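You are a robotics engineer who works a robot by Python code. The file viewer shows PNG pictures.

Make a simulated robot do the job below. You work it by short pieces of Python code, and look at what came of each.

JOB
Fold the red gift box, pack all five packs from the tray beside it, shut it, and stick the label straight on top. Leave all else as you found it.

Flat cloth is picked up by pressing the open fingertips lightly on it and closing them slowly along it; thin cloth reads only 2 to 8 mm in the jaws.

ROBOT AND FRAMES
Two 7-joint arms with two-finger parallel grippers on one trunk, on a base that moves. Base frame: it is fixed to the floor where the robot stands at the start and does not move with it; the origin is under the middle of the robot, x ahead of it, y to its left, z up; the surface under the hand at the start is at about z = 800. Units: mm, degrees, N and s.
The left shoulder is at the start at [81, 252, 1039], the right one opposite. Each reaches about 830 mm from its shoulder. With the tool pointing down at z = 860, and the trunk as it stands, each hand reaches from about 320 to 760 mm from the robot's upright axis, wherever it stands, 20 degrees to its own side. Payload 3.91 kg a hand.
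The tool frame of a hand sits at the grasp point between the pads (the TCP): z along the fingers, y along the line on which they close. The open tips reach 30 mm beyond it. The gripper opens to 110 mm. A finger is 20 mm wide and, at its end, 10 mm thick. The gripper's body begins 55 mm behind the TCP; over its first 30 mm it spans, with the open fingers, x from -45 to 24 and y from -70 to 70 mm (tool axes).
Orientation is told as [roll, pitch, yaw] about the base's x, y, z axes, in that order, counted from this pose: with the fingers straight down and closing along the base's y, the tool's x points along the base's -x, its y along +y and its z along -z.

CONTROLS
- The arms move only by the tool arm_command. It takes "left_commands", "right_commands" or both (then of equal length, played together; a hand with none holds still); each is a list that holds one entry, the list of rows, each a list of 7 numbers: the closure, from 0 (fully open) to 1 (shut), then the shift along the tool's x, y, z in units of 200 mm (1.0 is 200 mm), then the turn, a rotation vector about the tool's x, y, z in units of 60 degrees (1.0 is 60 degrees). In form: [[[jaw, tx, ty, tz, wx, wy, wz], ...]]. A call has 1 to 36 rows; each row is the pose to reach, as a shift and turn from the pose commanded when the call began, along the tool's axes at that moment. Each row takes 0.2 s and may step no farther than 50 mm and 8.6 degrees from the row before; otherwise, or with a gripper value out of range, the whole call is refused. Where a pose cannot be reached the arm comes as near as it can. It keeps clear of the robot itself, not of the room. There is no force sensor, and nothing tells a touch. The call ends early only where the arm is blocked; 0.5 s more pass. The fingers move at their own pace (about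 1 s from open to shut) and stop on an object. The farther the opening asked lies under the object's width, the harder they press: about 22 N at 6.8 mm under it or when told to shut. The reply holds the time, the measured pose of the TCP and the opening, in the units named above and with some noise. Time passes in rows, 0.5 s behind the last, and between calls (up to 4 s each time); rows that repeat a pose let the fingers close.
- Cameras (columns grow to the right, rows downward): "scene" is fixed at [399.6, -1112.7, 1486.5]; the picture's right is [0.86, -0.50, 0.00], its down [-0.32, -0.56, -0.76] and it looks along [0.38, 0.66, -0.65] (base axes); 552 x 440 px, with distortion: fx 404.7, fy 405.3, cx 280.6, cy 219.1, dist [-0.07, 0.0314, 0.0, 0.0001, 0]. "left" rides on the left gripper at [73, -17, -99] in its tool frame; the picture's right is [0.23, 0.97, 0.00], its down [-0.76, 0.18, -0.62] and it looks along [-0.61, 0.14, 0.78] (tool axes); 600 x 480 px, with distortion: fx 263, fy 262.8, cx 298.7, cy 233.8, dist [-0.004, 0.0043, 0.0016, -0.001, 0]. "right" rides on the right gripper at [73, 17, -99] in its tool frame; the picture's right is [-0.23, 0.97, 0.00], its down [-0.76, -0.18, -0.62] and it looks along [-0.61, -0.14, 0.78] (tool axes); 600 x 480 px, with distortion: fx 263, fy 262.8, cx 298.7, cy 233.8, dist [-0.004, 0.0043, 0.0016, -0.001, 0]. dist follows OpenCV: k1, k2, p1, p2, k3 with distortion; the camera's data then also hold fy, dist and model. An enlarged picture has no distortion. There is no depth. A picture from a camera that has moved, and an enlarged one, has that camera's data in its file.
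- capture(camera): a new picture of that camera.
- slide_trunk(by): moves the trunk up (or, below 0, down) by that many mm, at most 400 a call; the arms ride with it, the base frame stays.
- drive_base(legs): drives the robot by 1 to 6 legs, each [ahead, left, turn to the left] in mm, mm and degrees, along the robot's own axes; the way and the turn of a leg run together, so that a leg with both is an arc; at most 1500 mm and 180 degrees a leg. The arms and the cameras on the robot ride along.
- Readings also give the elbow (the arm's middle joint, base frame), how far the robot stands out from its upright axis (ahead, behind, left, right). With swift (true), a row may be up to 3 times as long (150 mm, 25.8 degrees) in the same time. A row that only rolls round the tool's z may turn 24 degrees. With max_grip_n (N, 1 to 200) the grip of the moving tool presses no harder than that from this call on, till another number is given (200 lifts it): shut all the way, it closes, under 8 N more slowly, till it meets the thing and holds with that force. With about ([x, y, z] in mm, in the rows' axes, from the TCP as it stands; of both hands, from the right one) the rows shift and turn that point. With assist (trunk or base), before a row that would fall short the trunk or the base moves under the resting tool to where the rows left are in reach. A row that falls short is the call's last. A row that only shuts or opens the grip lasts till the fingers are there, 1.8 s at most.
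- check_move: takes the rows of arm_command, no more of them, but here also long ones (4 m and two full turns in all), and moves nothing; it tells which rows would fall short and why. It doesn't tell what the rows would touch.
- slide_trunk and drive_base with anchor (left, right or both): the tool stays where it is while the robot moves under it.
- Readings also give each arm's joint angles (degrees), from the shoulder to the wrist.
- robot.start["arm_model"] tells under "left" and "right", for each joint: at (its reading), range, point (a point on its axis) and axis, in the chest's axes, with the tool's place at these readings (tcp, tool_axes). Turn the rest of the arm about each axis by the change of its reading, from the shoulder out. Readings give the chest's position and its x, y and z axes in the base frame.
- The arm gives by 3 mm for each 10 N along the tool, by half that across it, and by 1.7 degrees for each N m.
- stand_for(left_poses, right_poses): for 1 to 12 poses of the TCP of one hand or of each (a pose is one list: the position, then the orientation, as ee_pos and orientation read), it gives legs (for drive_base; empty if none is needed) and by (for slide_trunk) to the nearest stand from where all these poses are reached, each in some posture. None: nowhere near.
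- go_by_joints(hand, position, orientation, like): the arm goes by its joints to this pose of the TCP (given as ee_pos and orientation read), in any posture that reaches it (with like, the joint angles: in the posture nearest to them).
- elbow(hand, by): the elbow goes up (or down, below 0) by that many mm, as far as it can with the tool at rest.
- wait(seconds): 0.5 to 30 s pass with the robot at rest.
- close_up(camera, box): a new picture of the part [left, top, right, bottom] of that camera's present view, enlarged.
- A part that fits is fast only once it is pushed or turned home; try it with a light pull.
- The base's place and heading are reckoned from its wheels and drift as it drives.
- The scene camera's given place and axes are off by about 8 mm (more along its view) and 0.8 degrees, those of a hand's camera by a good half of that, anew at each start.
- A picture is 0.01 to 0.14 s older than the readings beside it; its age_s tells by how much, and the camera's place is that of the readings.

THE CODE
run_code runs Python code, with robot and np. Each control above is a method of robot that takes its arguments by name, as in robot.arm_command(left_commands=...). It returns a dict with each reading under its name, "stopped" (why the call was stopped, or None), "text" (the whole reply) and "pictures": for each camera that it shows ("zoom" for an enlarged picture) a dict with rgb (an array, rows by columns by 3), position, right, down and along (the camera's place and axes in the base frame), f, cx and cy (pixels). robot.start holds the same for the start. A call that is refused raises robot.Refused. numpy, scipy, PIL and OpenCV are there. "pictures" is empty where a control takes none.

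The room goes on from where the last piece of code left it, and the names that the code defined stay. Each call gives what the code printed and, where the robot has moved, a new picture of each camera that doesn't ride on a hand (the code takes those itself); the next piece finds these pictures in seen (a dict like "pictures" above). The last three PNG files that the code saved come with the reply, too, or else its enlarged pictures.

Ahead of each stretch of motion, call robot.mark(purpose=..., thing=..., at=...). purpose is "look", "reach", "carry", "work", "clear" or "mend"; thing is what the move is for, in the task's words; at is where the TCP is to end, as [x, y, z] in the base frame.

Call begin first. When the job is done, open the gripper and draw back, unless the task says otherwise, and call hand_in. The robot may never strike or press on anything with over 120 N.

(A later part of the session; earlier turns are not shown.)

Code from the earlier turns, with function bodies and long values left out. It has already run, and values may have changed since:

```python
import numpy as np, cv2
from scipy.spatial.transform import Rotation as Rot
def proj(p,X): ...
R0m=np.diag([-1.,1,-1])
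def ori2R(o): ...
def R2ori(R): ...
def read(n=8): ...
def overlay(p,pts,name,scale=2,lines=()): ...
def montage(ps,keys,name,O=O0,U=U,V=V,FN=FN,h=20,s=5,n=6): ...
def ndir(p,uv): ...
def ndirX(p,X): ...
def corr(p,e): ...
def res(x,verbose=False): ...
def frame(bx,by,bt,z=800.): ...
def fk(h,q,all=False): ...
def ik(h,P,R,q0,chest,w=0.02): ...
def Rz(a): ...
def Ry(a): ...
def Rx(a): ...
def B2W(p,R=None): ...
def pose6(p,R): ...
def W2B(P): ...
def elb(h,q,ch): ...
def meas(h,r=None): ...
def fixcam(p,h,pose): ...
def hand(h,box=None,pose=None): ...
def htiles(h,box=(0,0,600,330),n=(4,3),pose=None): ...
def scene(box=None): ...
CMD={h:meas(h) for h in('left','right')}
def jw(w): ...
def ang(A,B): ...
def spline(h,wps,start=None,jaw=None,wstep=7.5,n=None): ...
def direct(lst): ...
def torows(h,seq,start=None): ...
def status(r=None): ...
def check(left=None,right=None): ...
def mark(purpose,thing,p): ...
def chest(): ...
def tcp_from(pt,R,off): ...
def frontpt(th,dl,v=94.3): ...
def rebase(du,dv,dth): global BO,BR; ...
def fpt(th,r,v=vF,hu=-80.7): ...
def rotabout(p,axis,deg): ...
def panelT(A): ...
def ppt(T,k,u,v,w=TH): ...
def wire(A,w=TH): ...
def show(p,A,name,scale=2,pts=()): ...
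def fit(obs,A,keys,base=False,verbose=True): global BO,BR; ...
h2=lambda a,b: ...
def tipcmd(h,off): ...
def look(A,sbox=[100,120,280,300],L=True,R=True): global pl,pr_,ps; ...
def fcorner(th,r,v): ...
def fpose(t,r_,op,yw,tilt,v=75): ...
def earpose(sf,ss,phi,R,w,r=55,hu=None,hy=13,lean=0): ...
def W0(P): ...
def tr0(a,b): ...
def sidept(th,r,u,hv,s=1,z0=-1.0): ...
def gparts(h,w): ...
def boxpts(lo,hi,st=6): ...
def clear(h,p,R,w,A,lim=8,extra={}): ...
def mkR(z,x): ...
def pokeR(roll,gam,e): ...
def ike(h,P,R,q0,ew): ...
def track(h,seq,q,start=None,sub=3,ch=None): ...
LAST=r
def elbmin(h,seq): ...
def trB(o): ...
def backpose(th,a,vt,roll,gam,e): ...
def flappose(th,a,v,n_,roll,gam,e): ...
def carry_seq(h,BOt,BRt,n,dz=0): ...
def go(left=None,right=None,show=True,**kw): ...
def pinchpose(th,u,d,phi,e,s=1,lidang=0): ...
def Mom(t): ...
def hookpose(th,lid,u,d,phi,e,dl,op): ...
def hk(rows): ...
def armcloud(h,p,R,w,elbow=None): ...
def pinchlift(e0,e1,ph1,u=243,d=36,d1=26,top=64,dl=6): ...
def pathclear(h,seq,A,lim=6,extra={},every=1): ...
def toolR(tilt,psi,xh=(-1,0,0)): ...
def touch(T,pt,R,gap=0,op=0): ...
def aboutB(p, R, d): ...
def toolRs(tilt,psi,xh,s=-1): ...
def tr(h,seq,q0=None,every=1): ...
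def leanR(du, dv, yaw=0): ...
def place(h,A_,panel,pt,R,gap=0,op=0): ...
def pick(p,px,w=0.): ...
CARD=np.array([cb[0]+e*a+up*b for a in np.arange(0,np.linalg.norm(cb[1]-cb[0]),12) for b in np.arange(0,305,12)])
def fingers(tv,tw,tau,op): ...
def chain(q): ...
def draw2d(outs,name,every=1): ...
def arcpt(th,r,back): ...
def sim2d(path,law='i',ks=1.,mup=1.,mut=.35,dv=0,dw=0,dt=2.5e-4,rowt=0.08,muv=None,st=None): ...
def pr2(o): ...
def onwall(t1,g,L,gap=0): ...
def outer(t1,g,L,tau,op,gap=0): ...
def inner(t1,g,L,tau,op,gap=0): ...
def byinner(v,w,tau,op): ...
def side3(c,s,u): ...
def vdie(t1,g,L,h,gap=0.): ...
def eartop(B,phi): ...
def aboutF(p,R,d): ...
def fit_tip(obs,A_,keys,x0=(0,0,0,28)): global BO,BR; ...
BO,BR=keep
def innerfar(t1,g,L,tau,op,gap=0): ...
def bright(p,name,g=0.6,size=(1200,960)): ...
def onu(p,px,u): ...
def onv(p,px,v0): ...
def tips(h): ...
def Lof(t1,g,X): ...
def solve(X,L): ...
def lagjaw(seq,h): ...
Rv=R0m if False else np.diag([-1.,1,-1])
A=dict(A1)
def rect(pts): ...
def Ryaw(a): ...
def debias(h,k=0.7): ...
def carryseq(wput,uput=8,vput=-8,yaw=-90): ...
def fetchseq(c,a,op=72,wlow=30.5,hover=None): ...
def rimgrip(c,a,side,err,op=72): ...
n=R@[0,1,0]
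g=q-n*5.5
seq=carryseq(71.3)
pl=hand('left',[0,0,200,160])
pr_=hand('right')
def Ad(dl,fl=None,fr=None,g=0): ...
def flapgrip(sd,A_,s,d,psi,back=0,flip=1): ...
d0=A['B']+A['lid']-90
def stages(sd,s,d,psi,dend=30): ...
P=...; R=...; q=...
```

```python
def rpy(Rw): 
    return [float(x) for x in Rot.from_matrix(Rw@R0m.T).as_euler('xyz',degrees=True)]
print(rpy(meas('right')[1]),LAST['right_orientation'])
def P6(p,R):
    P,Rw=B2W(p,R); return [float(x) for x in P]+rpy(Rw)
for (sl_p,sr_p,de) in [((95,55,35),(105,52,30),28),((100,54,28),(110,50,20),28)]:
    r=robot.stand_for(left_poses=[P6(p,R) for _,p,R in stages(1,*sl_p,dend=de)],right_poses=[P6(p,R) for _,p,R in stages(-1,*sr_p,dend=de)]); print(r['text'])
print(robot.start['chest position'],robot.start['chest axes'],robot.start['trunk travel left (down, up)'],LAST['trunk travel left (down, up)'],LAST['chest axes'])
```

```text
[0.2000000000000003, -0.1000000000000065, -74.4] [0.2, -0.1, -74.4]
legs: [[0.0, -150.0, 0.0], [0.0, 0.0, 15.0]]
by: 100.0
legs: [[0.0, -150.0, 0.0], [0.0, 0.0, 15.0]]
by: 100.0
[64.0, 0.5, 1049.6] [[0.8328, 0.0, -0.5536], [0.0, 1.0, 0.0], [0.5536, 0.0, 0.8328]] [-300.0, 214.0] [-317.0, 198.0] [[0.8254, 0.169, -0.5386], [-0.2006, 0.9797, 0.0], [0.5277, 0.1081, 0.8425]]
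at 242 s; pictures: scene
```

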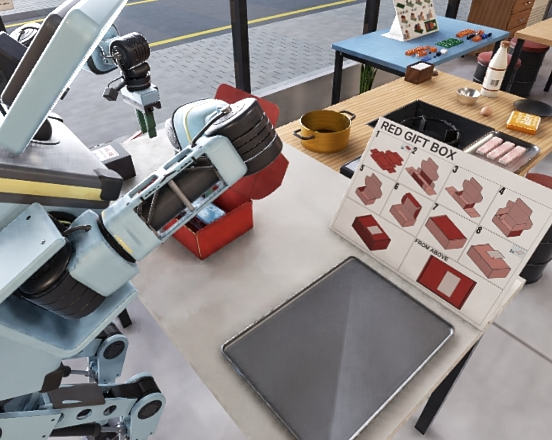

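```python
_chest=chest
def hyp(dz,du=0,dv=0,dth=0):
    hd=11.7+dth; pitch=32.6-dz*0.056; off=61-dz*0.17
    o=np.array([195.9,-395.2,0])+Rz(11.7)@[du,dv,0]
    return o+Rz(hd)@[off,0,0]+[0,0,1067.7+dz],Rz(hd)@Ry(pitch)
print(hyp(0)[1].T.round(3),hyp(0)[0])
H0=np.array([86.7,82.5])
def tuckpt(dl,g,L,gap=0):
    a=np.radians(dl); b=np.radians(dl+g); C=H0+160*np.array([-np.sin(a),np.cos(a)]); t=np.array([-np.sin(b),np.cos(b)]); nn=np.array([np.cos(b),np.sin(b)])
    return C+L*t+(1.2+gap)*nn
def tuckpose(X,tau,op,v=-20):
    R=Ry(-tau)@Ryaw(90); yv=R[:,1]; s=-np.sign(yv[0])
    return tcp_from((X[0],v,X[1]),R,(0,s*op/2,30)),R,jw(op)
def test(dz,du=0,dv=0,dth=0,Lp=(95,55,35),Rp_=(110,50,20),de=28):
    global chest
    chest=lambda:hyp(dz,du,dv,dth)
    try:
        for h,poses,q in [('left',[(p,R) for _,p,R in stages(1,*Lp,dend=de)]+[(np.array([50,143,110.]),Rx(-24)@Rv)],np.array(LAST['left_joint angles'])),
                      ('right',[(p,R) for _,p,R in stages(-1,*Rp_,dend=de)]+[tuckpose(tuckpt(dl,g,60),tau,95)[:2] for dl,g,tau in[(28,0,0),(28,65,0),(45,105,0),(63,105,7)]]+[(np.array([-40,-20,114.]),Ryaw(90))],np.array([130,40,-100,100,90,-80,0.]))]:
            for p,R in poses:
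                q,e1,e2=ike(h,*B2W(p,R),q,380+dz*.5); cp,cR=chest(); el=W2B(cp+cR@fk(h,q,True)[2][3])
                print(h[0],p.round(0),q.round(0),round(e1,1),round(e2,1),'elb',el.round(0))
    finally: chest=_chest
test(110)
```

```text
[[ 0.82  0.17 -0.54]
 [-0.2   0.98  0.  ]
 [ 0.53  0.11  0.84]] [ 255.63 -382.83 1067.7 ]
l [111. 164. 179.] [  86.   38.  -49.   94.  -89.   95. -171.] 7.6 5.1 elb [-89. 440. 247.]
l [ 87. 151. 187.] [ 134.   46. -114.  108.  -75.   56. -153.] 0.0 0.0 elb [-91. 470. 434.]
l [ 64. 135. 188.] [ 133.   43. -110.  120.  -99.   63. -113.] 0.0 0.0 elb [-82. 457. 435.]
l [ 42. 117. 183.] [ 132.   34. -110.  128. -116.   78.  -77.] 0.0 0.0 elb [-54. 411. 435.]
l [ 13. 117. 164.] [ 132.   27. -122.  139. -141.   89.  -54.] 0.0 0.0 elb [-39. 375. 435.]
l [ -6. 117. 141.] [ 132.   10. -139.  141. -156.  103.  -30.] 0.0 0.0 elb [-21. 283. 435.]
l [ 50. 143. 110.] [ 135.   42. -129.  111.  -72.   39. -122.] 0.0 0.0 elb [-81. 456. 434.]
r [ 144. -168.  176.] [ 128.    9. -140.   42.  163.  -95.  -73.] 0.0 0.0 elb [ -54. -290.  412.]
r [ 110. -161.  193.] [ 132.   29. -115.   78.  130.  -76.  -21.] 0.0 0.0 elb [ -93. -390.  436.]
r [  76. -143.  200.] [ 131.   35. -107.  100.  105.  -71.   29.] 0.0 0.0 elb [-110. -419.  435.]
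r [  49. -117.  197.] [ 131.   31. -104.  113.   85.  -76.   80.] 0.0 0.0 elb [ -99. -402.  435.]
r [  15. -117.  180.] [ 131.   33. -111.  131.   58.  -76.  103.] 0.0 0.0 elb [-103. -409.  435.]
r [  -9. -117.  156.] [ 132.   26. -125.  141.   33.  -85.  125.] 0.0 0.0 elb [ -86. -377.  435.]
r [ 32. -20. 307.] [ 127.   14.  -81.   93.  101. -101.  -12.] 0.0 0.0 elb [ -62. -307.  435.]
r [ -1. -20. 252.] [128.  17. -90. 104. 102. -90.  -7.] 0.0 0.0 elb [ -65. -322.  435.]
r [-10. -20. 174.] [ 129.   15. -105.  107.   99.  -76.   -5.] 0.0 0.0 elb [ -64. -316.  435.]
r [-26. -20. 132.] [ 130.   13. -112.  114.   87.  -68.    6.] 0.0 0.0 elb [ -61. -307.  435.]
r [-40. -20. 114.] [ 130.   12. -116.  112.   95.  -64.    2.] 0.0 0.0 elb [ -60. -299.  435.]
at 242 s; pictures: none, as the robot has not moved
```

```python
mark('clear','ice pack (second)',(8,-8,182))
go(right=[CMD['right']+(jw(67),)],show=False)
old={h:(meas(h)[0]-CMD[h][0]) for h in CMD}; oldC={h:CMD[h] for h in CMD}
LAST=robot.slide_trunk(by=110); print(LAST['text'])
for h in CMD:
    print(h,(meas(h)[0]-oldC[h][0]).round(1),ang(meas(h)[1],oldC[h][1])); CMD[h]=meas(h)
status()
ps=scene([160,185,205,215]); bright(ps,'a.png',0.45)
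pr_=hand('right'); show(pr_,A,'b.png')
pq=hand('right',[240,170,380,250]); bright(pq,'c.png',0.5)
```

```text
["right joints allow a turn about the tool's z of: [0.0, -340.0]"]
time: 244.7
left_ee_pos: [576.2, -96.4, 1103.7]
left_orientation: [-0.8, -0.1, 15.3]
left_width: 29.9
left_joint angles: [111.2, 46.0, -63.1, 114.2, -80.8, 112.7, -106.6]
left_elbow: [403.7, 127.9, 1169.1]
right_ee_pos: [619.8, -306.3, 980.8]
right_orientation: [-0.1, -0.1, -74.5]
right_width: 67.6
right_joint angles: [121.8, 13.2, -98.0, 100.3, 96.6, -82.7, 172.1]
right_elbow: [631.4, -616.2, 1206.5]
trunk travel left (down, up): [-427.0, 88.0]
robot x, y, heading: [195.9, -395.2, 11.7]
stands out: [492.0, 280.0, 547.0, 355.0]
chest position: [233.7, -389.3, 1173.9]
chest axes: [[0.8959, 0.1834, -0.4047], [-0.2006, 0.9797, 0.0], [0.3965, 0.0812, 0.9144]]
left [ -0.3   1.6 106.5] 0.46318906134753723
right [ -1.    1.1 109.5] 0.18377638180688574
left at [ 21.  207.3 303.7] err [0. 0. 0.] rot [0. 0. 0.] w 29.9 q [ 111.   46.  -63.  114.  -81.  113. -107.] elb [-86. 469. 369.]
right at [  7.3  -6.7 180.8] err [0. 0. 0.] rot [0. 0. 0.] w 67.6 q [122.  13. -98. 100.  97. -83. 172.] elb [ -64. -309.  406.]
t 244.7 stopped None chest [233.7, -389.3, 1173.9]
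at 245 s; pictures: scene, a.png, b.png, c.png
```

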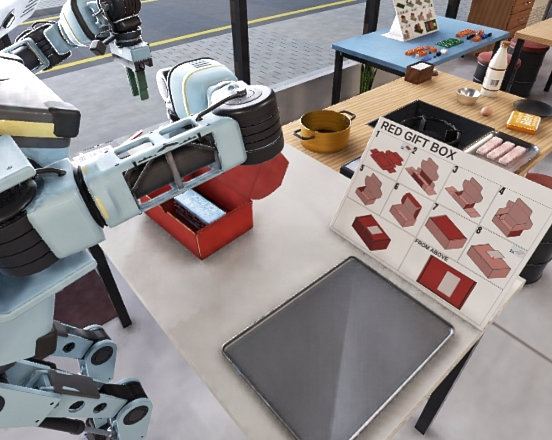

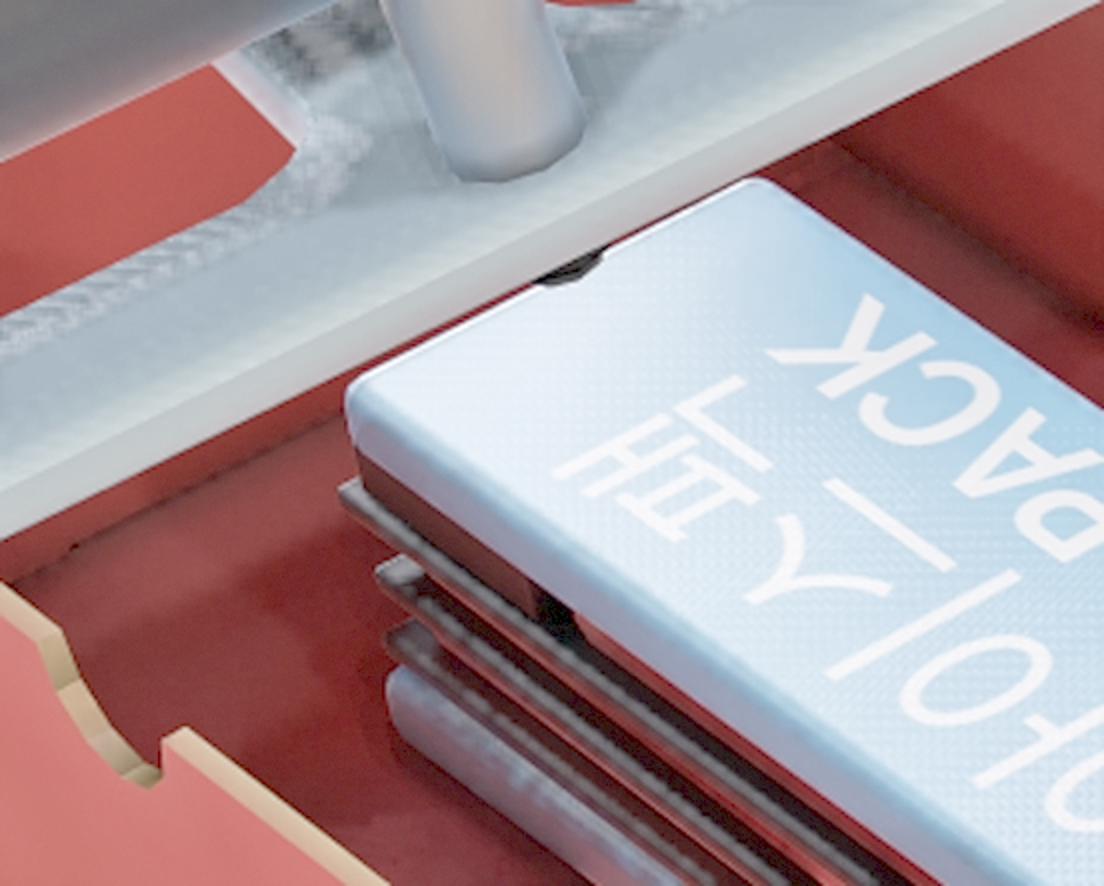

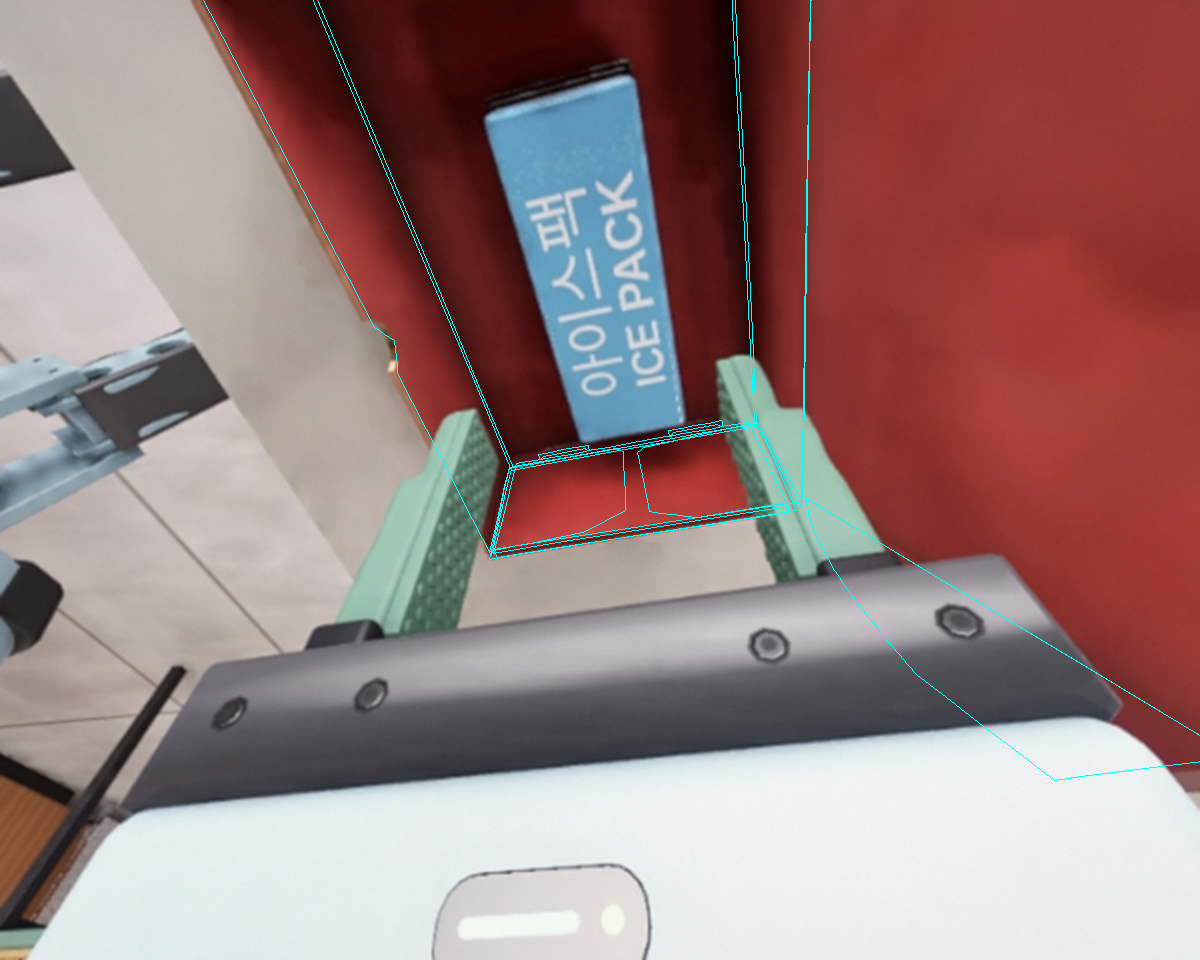

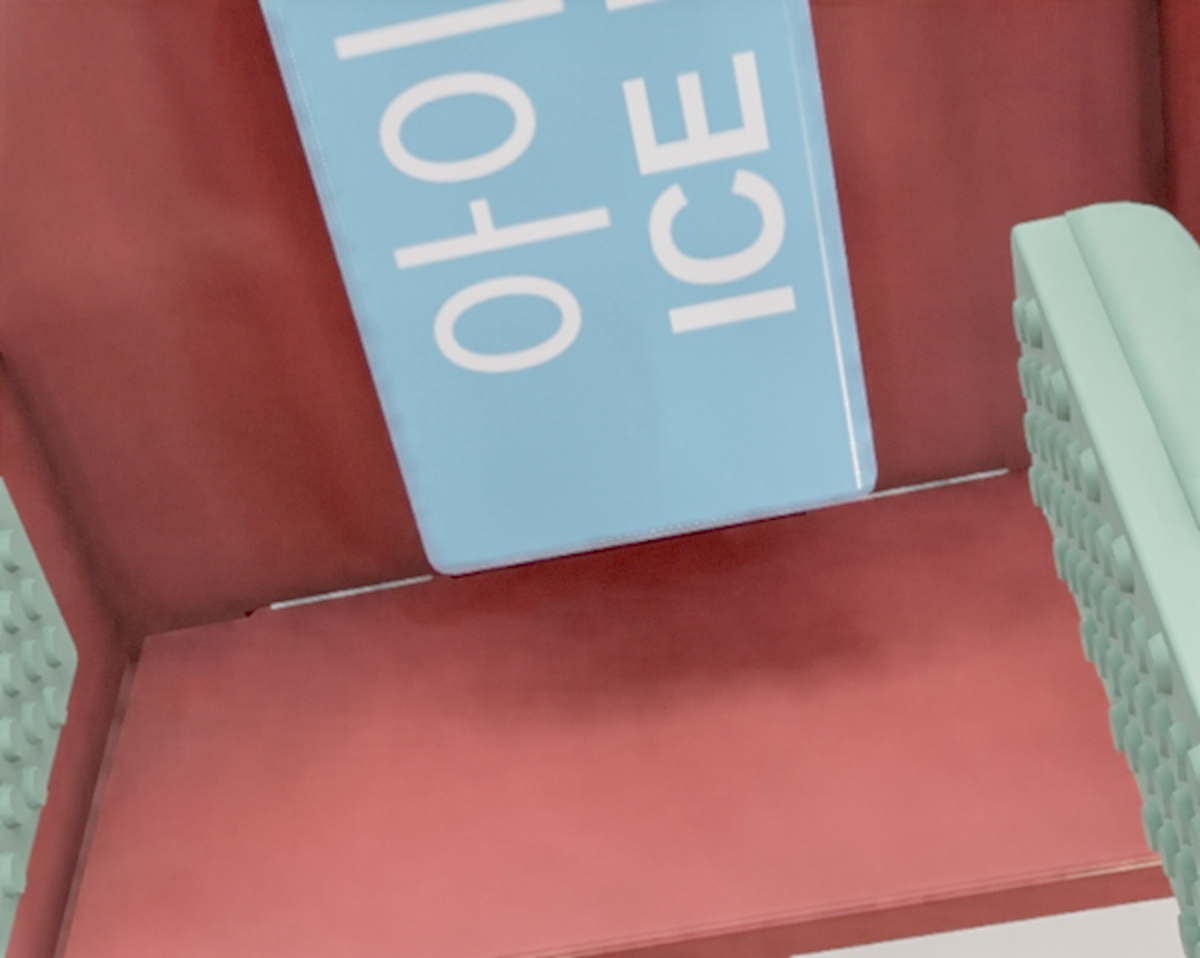

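```python
Rq=Rx(-9)@Ryaw(-90)
def ptip(w,v=-123.5,u=0): return tcp_from((u,v,w),Rq,(0,0,30))
seq=spline('right',[(ptip(118,-90),Rx(-6)@Ryaw(-90),jw(67),40),(ptip(94),Rq,jw(67),22),(ptip(84),Rq,jw(67),9),(ptip(69),Rq,jw(67),6)])
print(len(seq),pathclear('right',seq,A,6))
mark('work','red gift box: press the right wall top home',ptip(85))
go(right=seq)
pr_=hand('right'); show(pr_,A,'a.png')
pq=hand('right',[200,150,420,290]); bright(pq,'b.png',0.5)
ps=scene([160,185,205,215]); bright(ps,'c.png',0.45)
```

```text
8 {'tip/BR': (-5.4, 6), 'tip/R': (-5.4, 6), 'tip/sR': (-5.7, 6), 'tip/iR': (-5.7, 6), 'tip/FR': (-5.5, 7)}
["right joints allow a turn about the tool's z of: [0.0, -340.0]"]
left at [ 18.7 208.1 305.4] err [-2.3  0.8  1.7] rot [-0.  -0.1 -0.1] w 29.9 q [ 111.   46.  -63.  114.  -81.  113. -106.] elb [-86. 469. 369.]
right at [   0.8 -119.2  113. ] err [ 0.8 -0.4 14.4] rot [-0.1 -0.2 -0.2] w 67.7 q [ 119.   25. -107.  109.   88.  -83.  170.] elb [ -81. -374.  383.]
t 246.7 stopped None chest [230.6, -389.5, 1173.7]
at 247 s; pictures: scene, a.png, b.png, c.png
```

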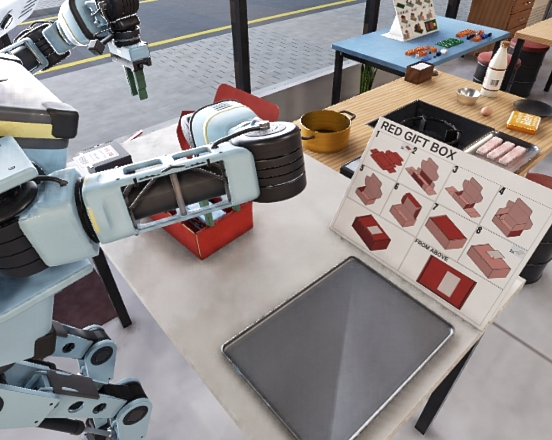

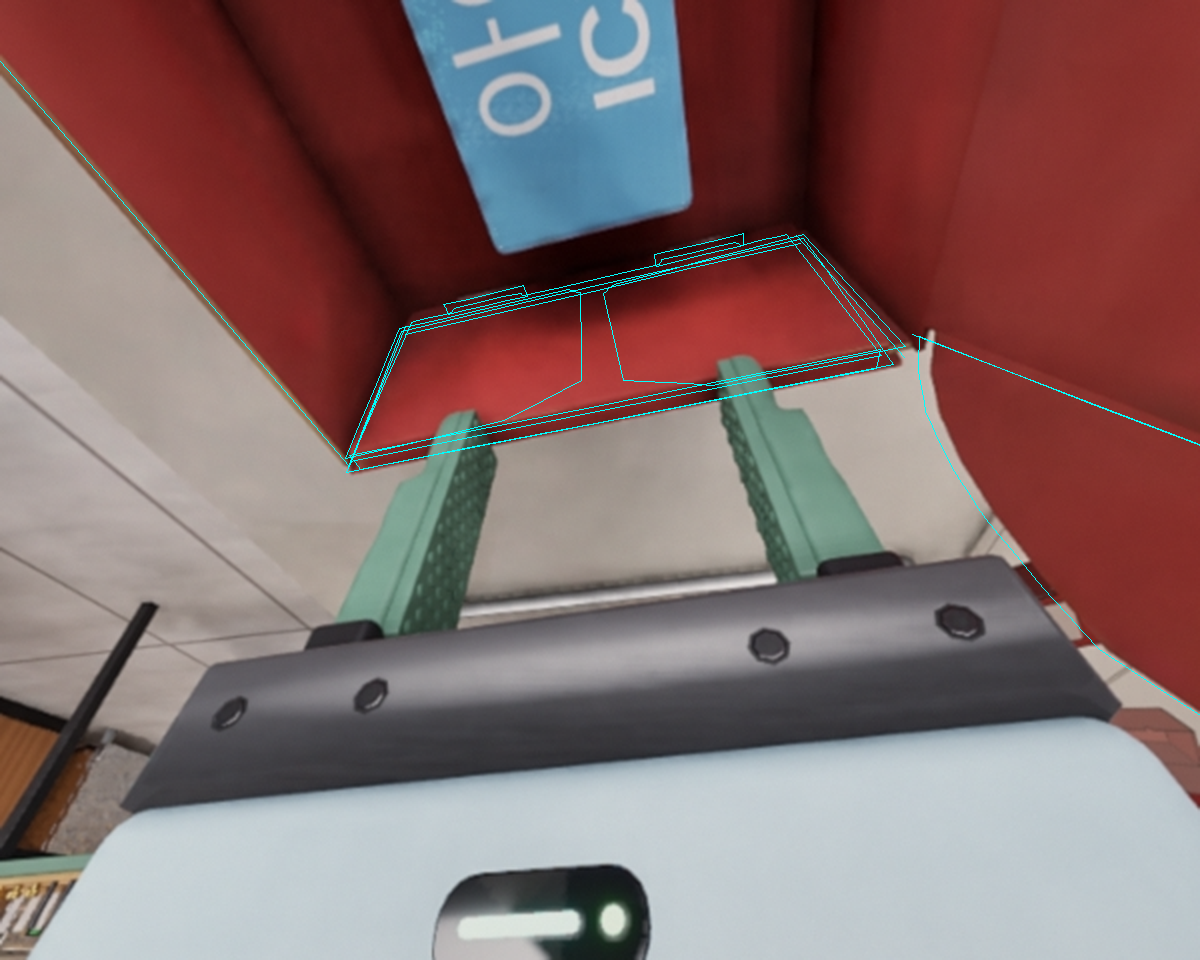

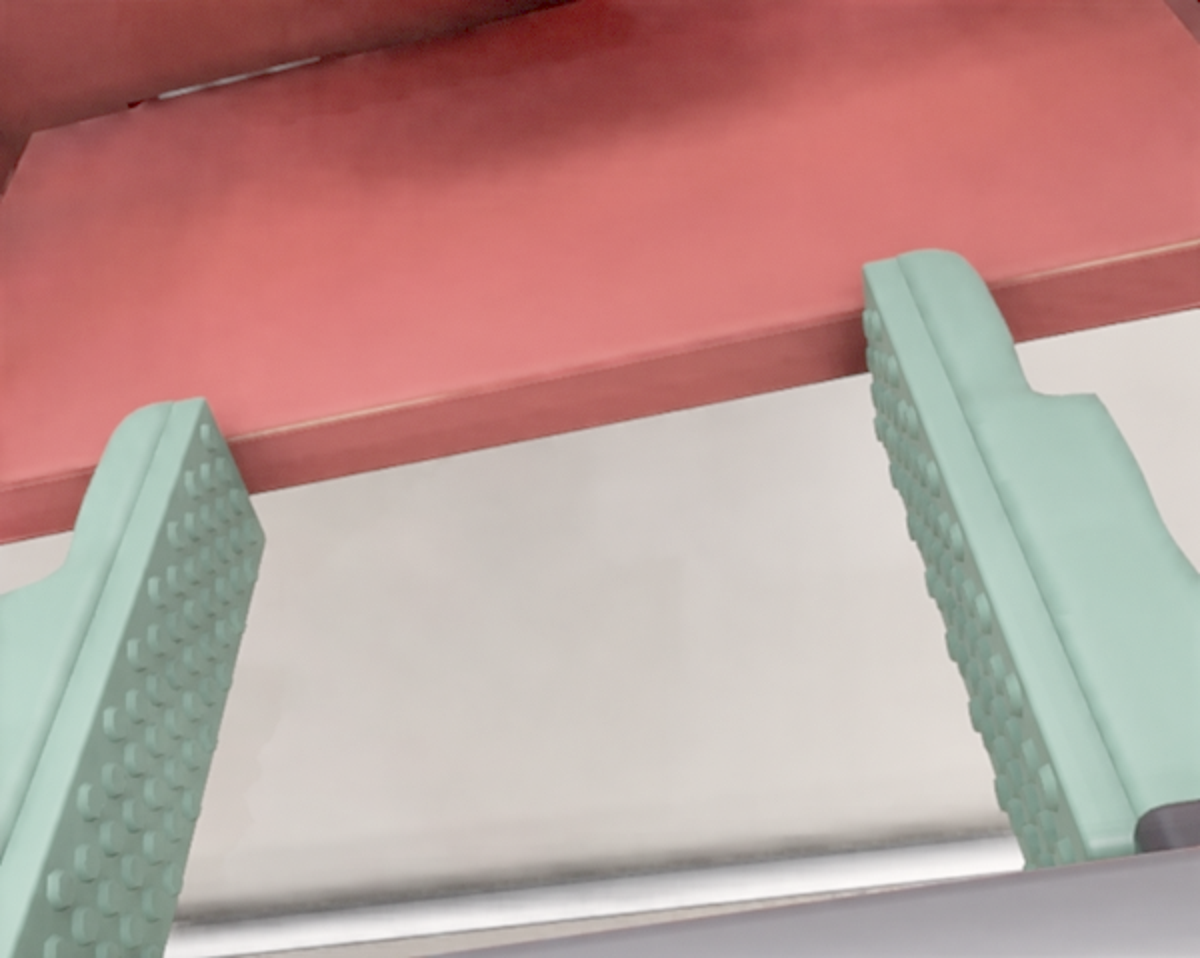

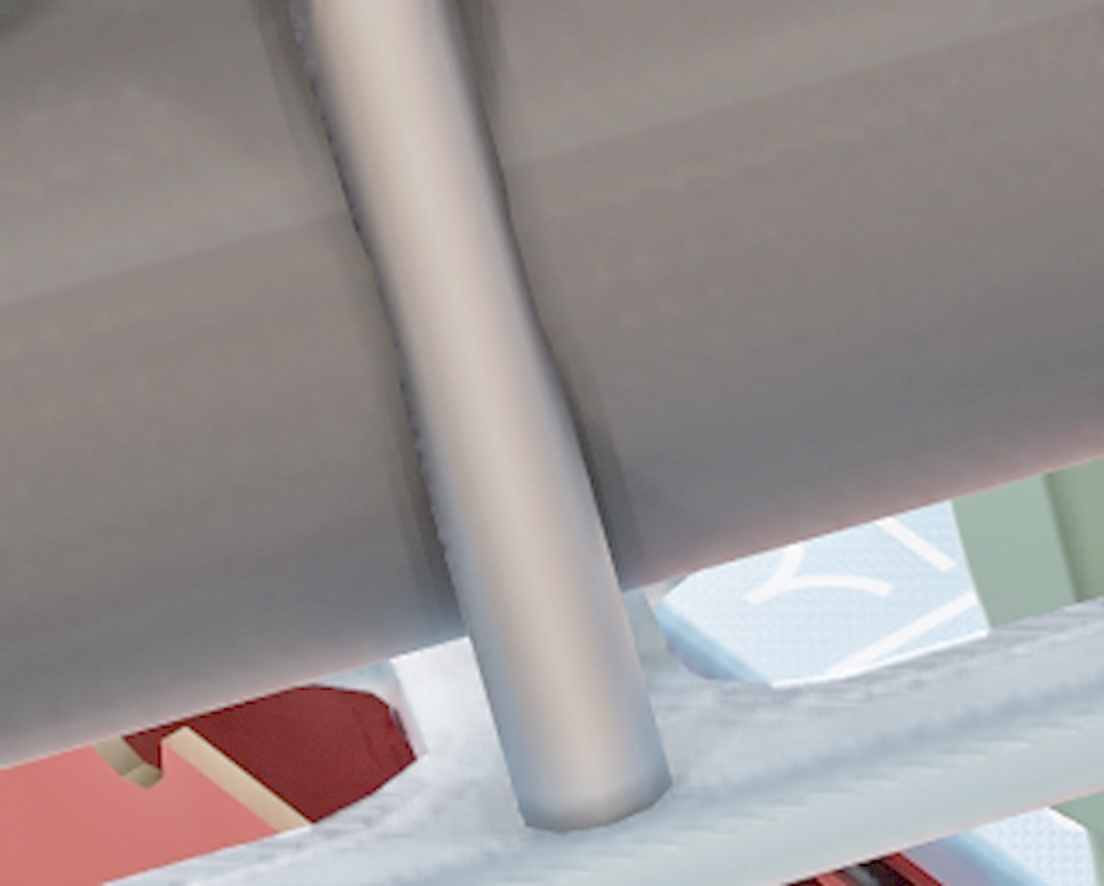

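```python
pq=hand('right',[215,135,270,165]); bright(pq,'a.png',0.45)
pq2=hand('right',[320,105,380,140]); bright(pq2,'b.png',0.45)
pq3=hand('right',[400,140,480,200]); bright(pq3,'c.png',0.55)
print(W2B(pq['position']))
```

```text
[ 18.31 -24.24 199.18]
at 247 s; pictures: a.png, b.png, c.png
```

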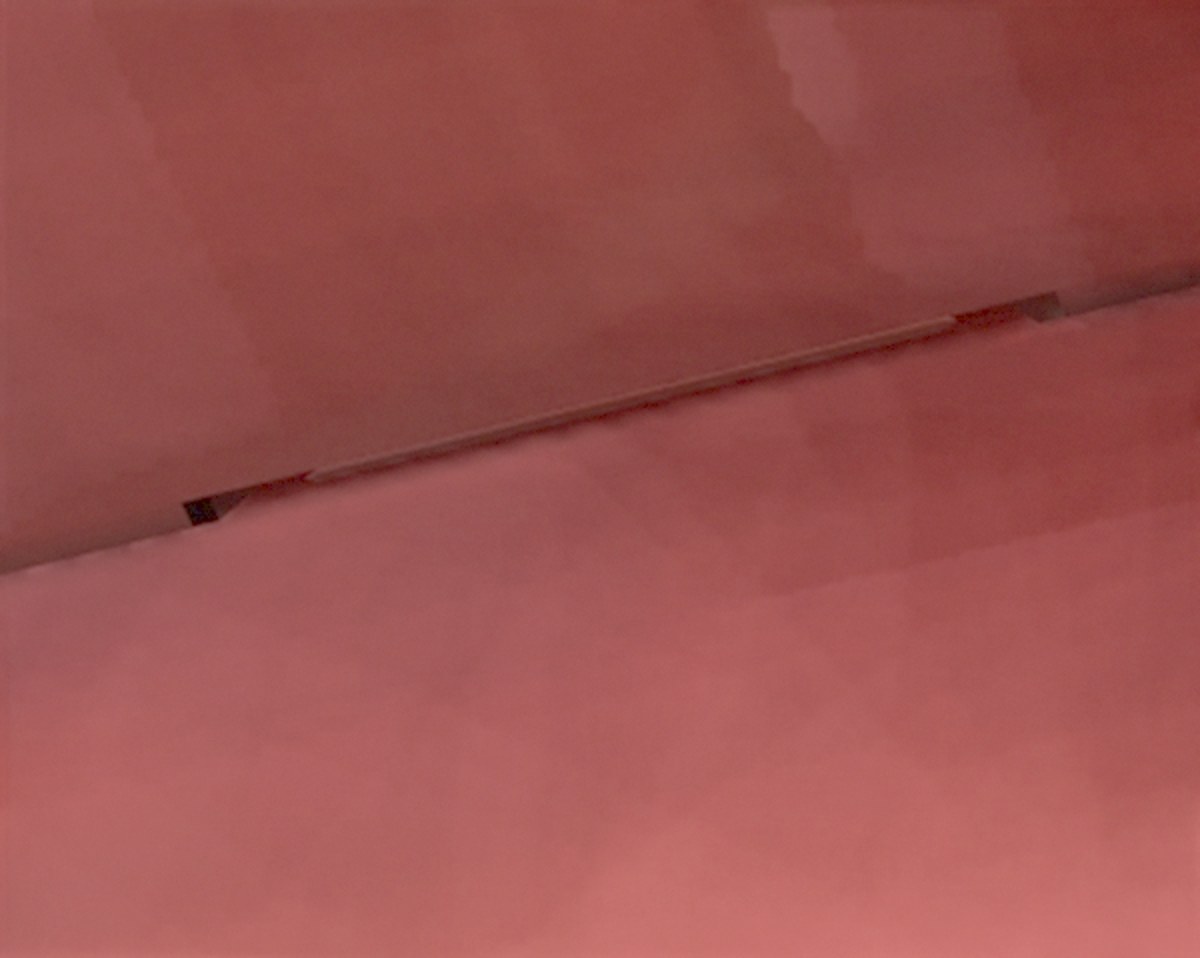

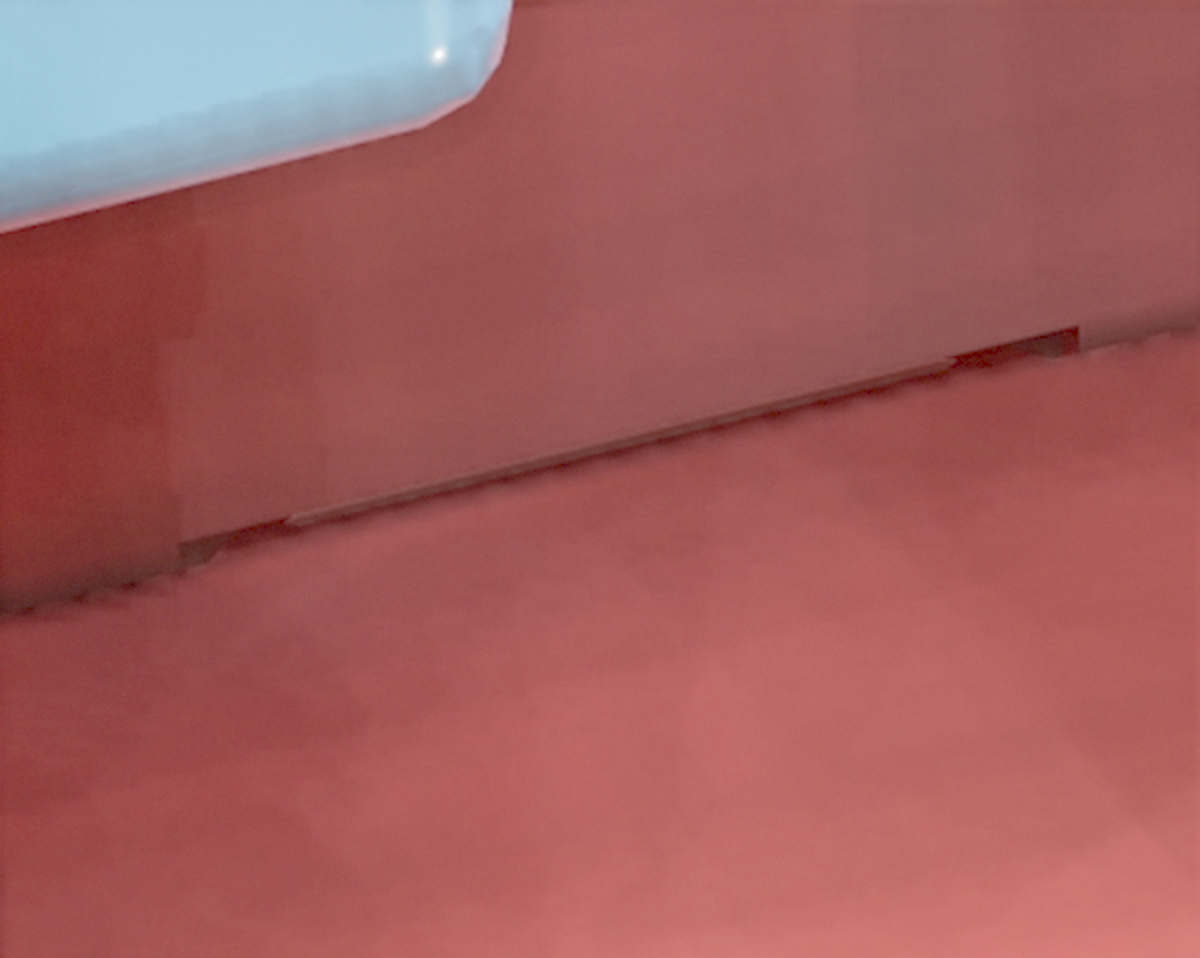

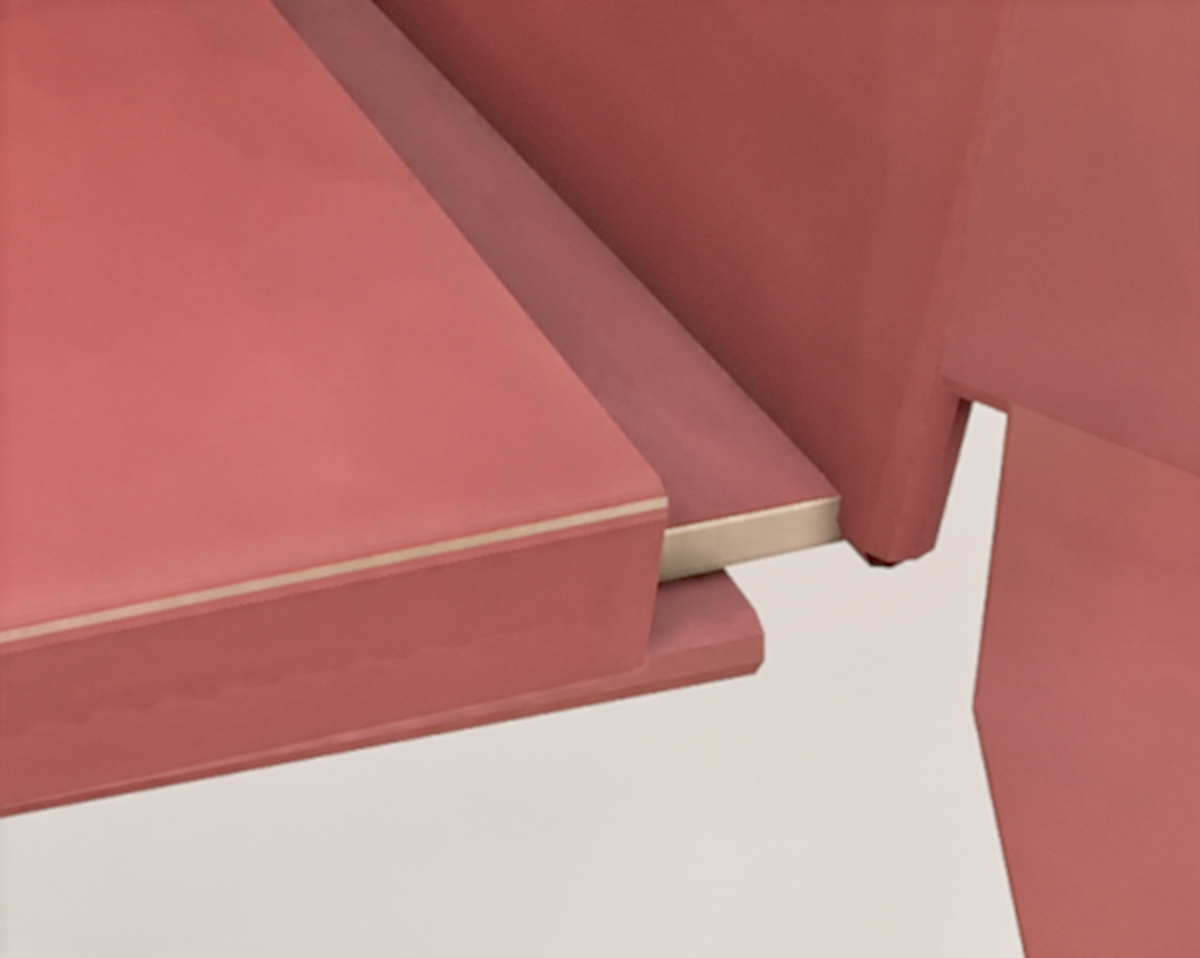

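```python
e=pick(pq,h2(1057,292),2.4); print(e.round(2),[onv(pq,h2(*q),e[1]).round(2) for q in [(1062,317),(1040,323),(1020,312),(955,318)]])
e=pick(pq,h2(182,504),2.4); print(e.round(2),[onv(pq,h2(*q),e[1]).round(2) for q in [(192,527),(220,520),(246,494),(305,477)]])
ps=scene([150,70,310,230]); A=Ad(d0,33,0); show(ps,A,'a.png'); pl=hand('left'); show(pl,A,'b.png')
```

```text
[ -24.4  -119.22    2.4 ] [array([ -24.11, -119.22,    4.38]), array([ -24.93, -119.22,    4.44]), array([ -25.76, -119.22,    3.25]), array([ -28.28, -119.22,    2.53])]
[ -58.44 -119.35    2.4 ] [array([ -57.72, -119.35,    4.36]), array([ -56.62, -119.35,    4.33]), array([ -55.84, -119.35,    2.81]), array([ -53.55, -119.35,    2.58])]
at 247 s; pictures: a.png, b.png
```

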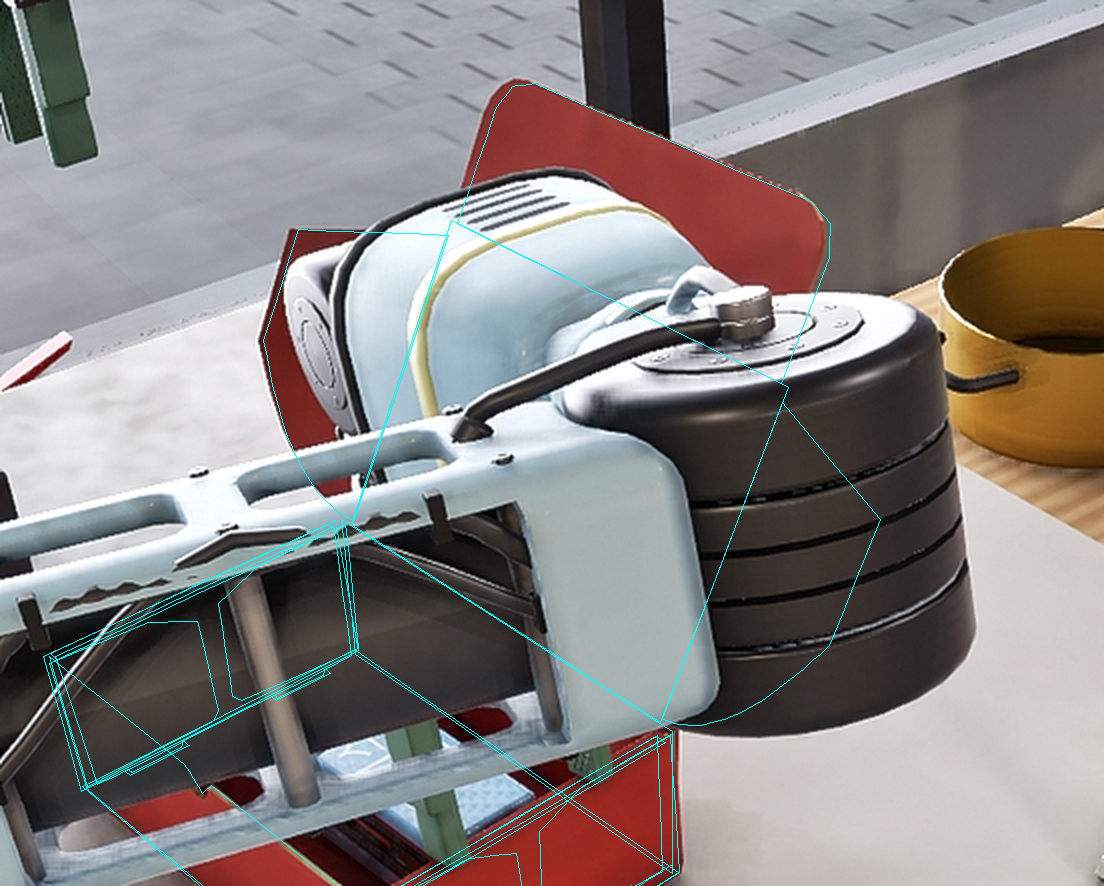

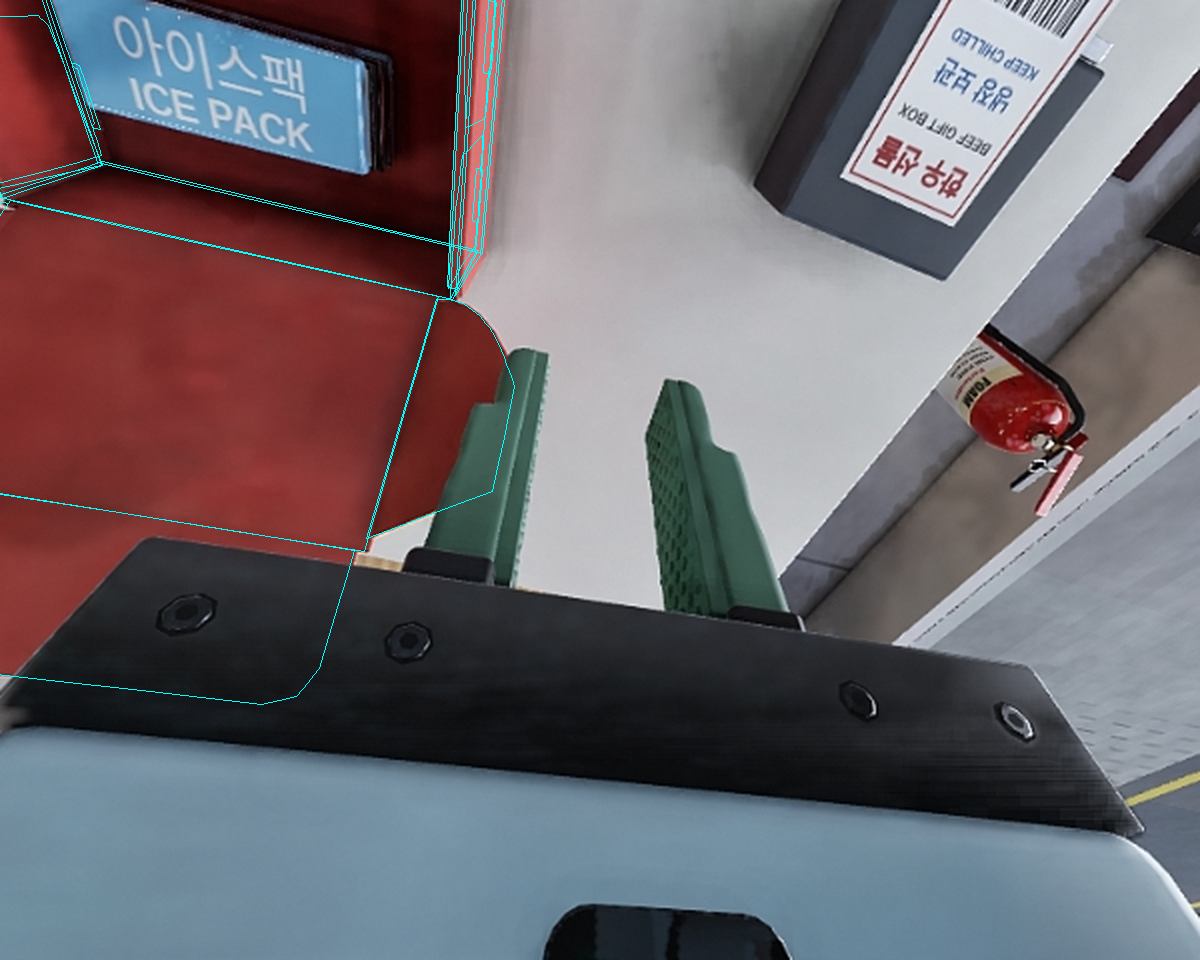

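```python
mark('clear','red gift box: right wall',ptip(100))
go(right=direct([(ptip(86),Rq,jw(67)),(ptip(100),Rq,jw(60))]))
pr_=hand('right'); uv=proj(pr_,B2W((-42,-119.5,2.4)))[0]; print(uv)
pq=hand('right',[int(uv[0]-27),int(uv[1]-15),int(uv[0]+28),int(uv[1]+15)]); bright(pq,'a.png',0.45)
uv=proj(pr_,B2W((43,-119.5,2.4)))[0]
pq2=hand('right',[int(uv[0]-30),int(uv[1]-17),int(uv[0]+30),int(uv[1]+18)]); bright(pq2,'b.png',0.45)
```

```text
["right joints allow a turn about the tool's z of: [0.0, -340.0]"]
left at [ 20.3 208.2 305.7] err [-0.7  0.9  2. ] rot [-0.1 -0.1 -0. ] w 29.9 q [ 112.   46.  -63.  114.  -81.  113. -106.] elb [-86. 469. 369.]
right at [   1.8 -119.2  132.1] err [ 1.8 -0.4  2.5] rot [-0.1 -0.1 -0.2] w 59.3 q [ 120.   26. -105.  110.   89.  -85.  170.] elb [ -81. -376.  390.]
t 247.7 stopped None chest [233.1, -389.6, 1173.3]
[244.19 135.58]
at 248 s; pictures: scene, a.png, b.png
```

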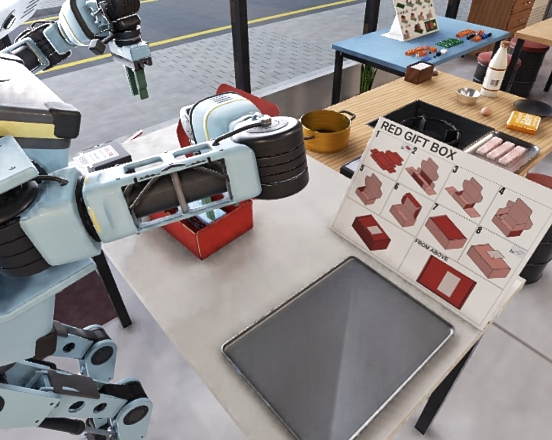

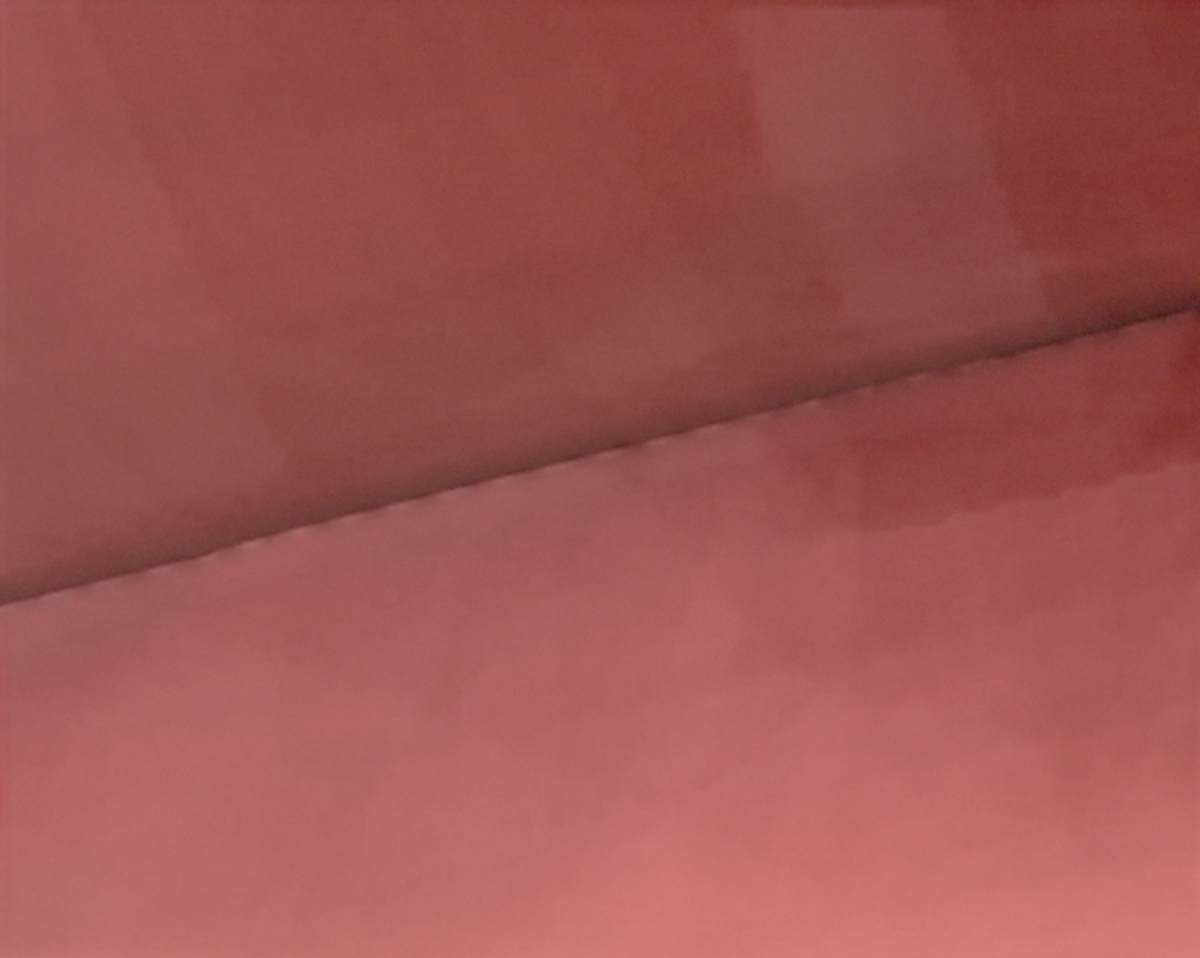

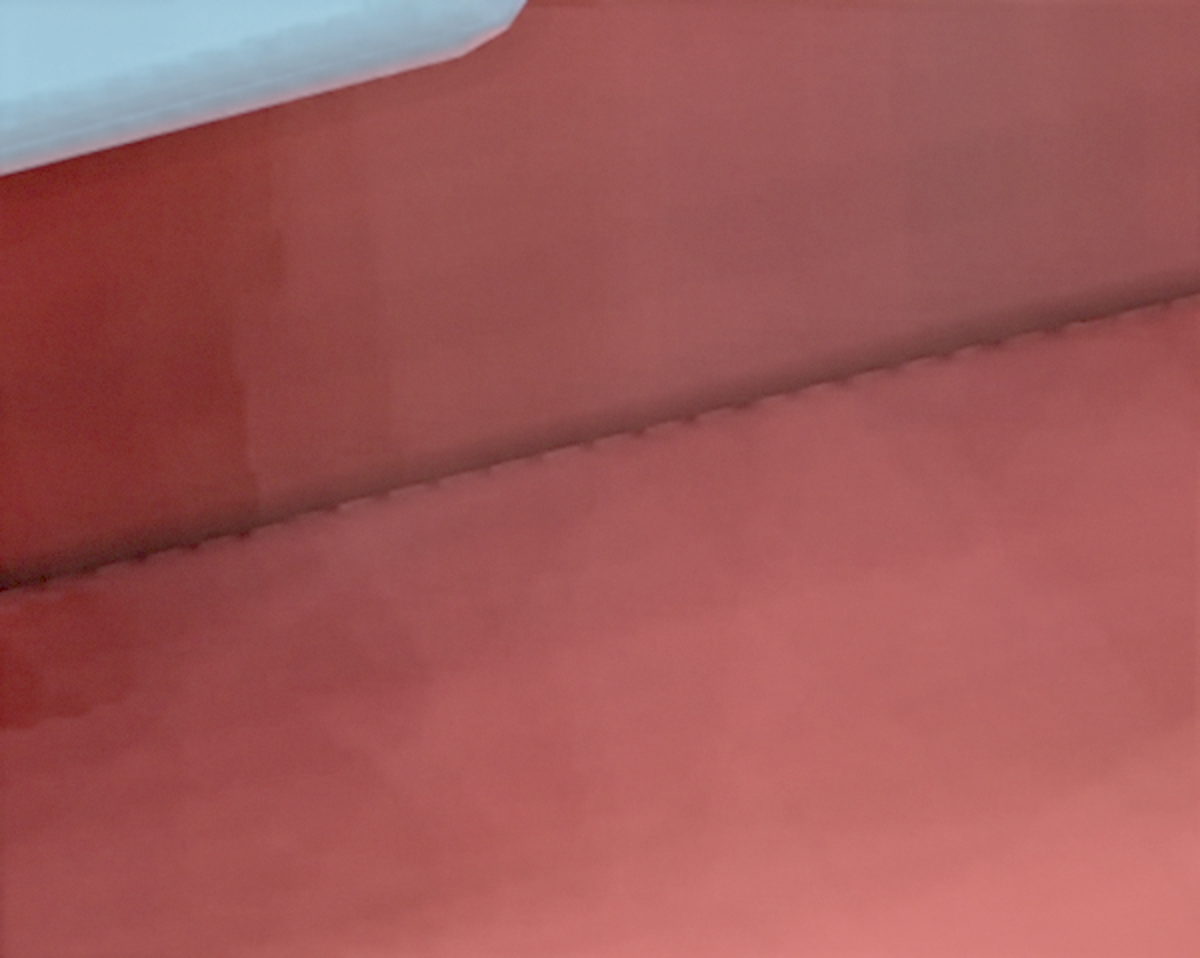

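```python
print([pick(pq,h2(*q),2.4).round(1) for q in [(0,606),(1199,307)]],[pick(pq2,h2(*q),2.4).round(1) for q in [(0,591),(1199,292)]])
z1=hand('right',[170,80,470,280]); bright(z1,'a.png',0.5)
z2=hand('right',[185,130,245,185]); bright(z2,'b.png',0.45)
```

```text
[array([ -66.3, -118.3,    2.4]), array([ -16.9, -118.1,    2.4])] [array([  18.1, -118. ,    2.4]), array([  66.6, -117.7,    2.4])]
at 248 s; pictures: a.png, b.png
```

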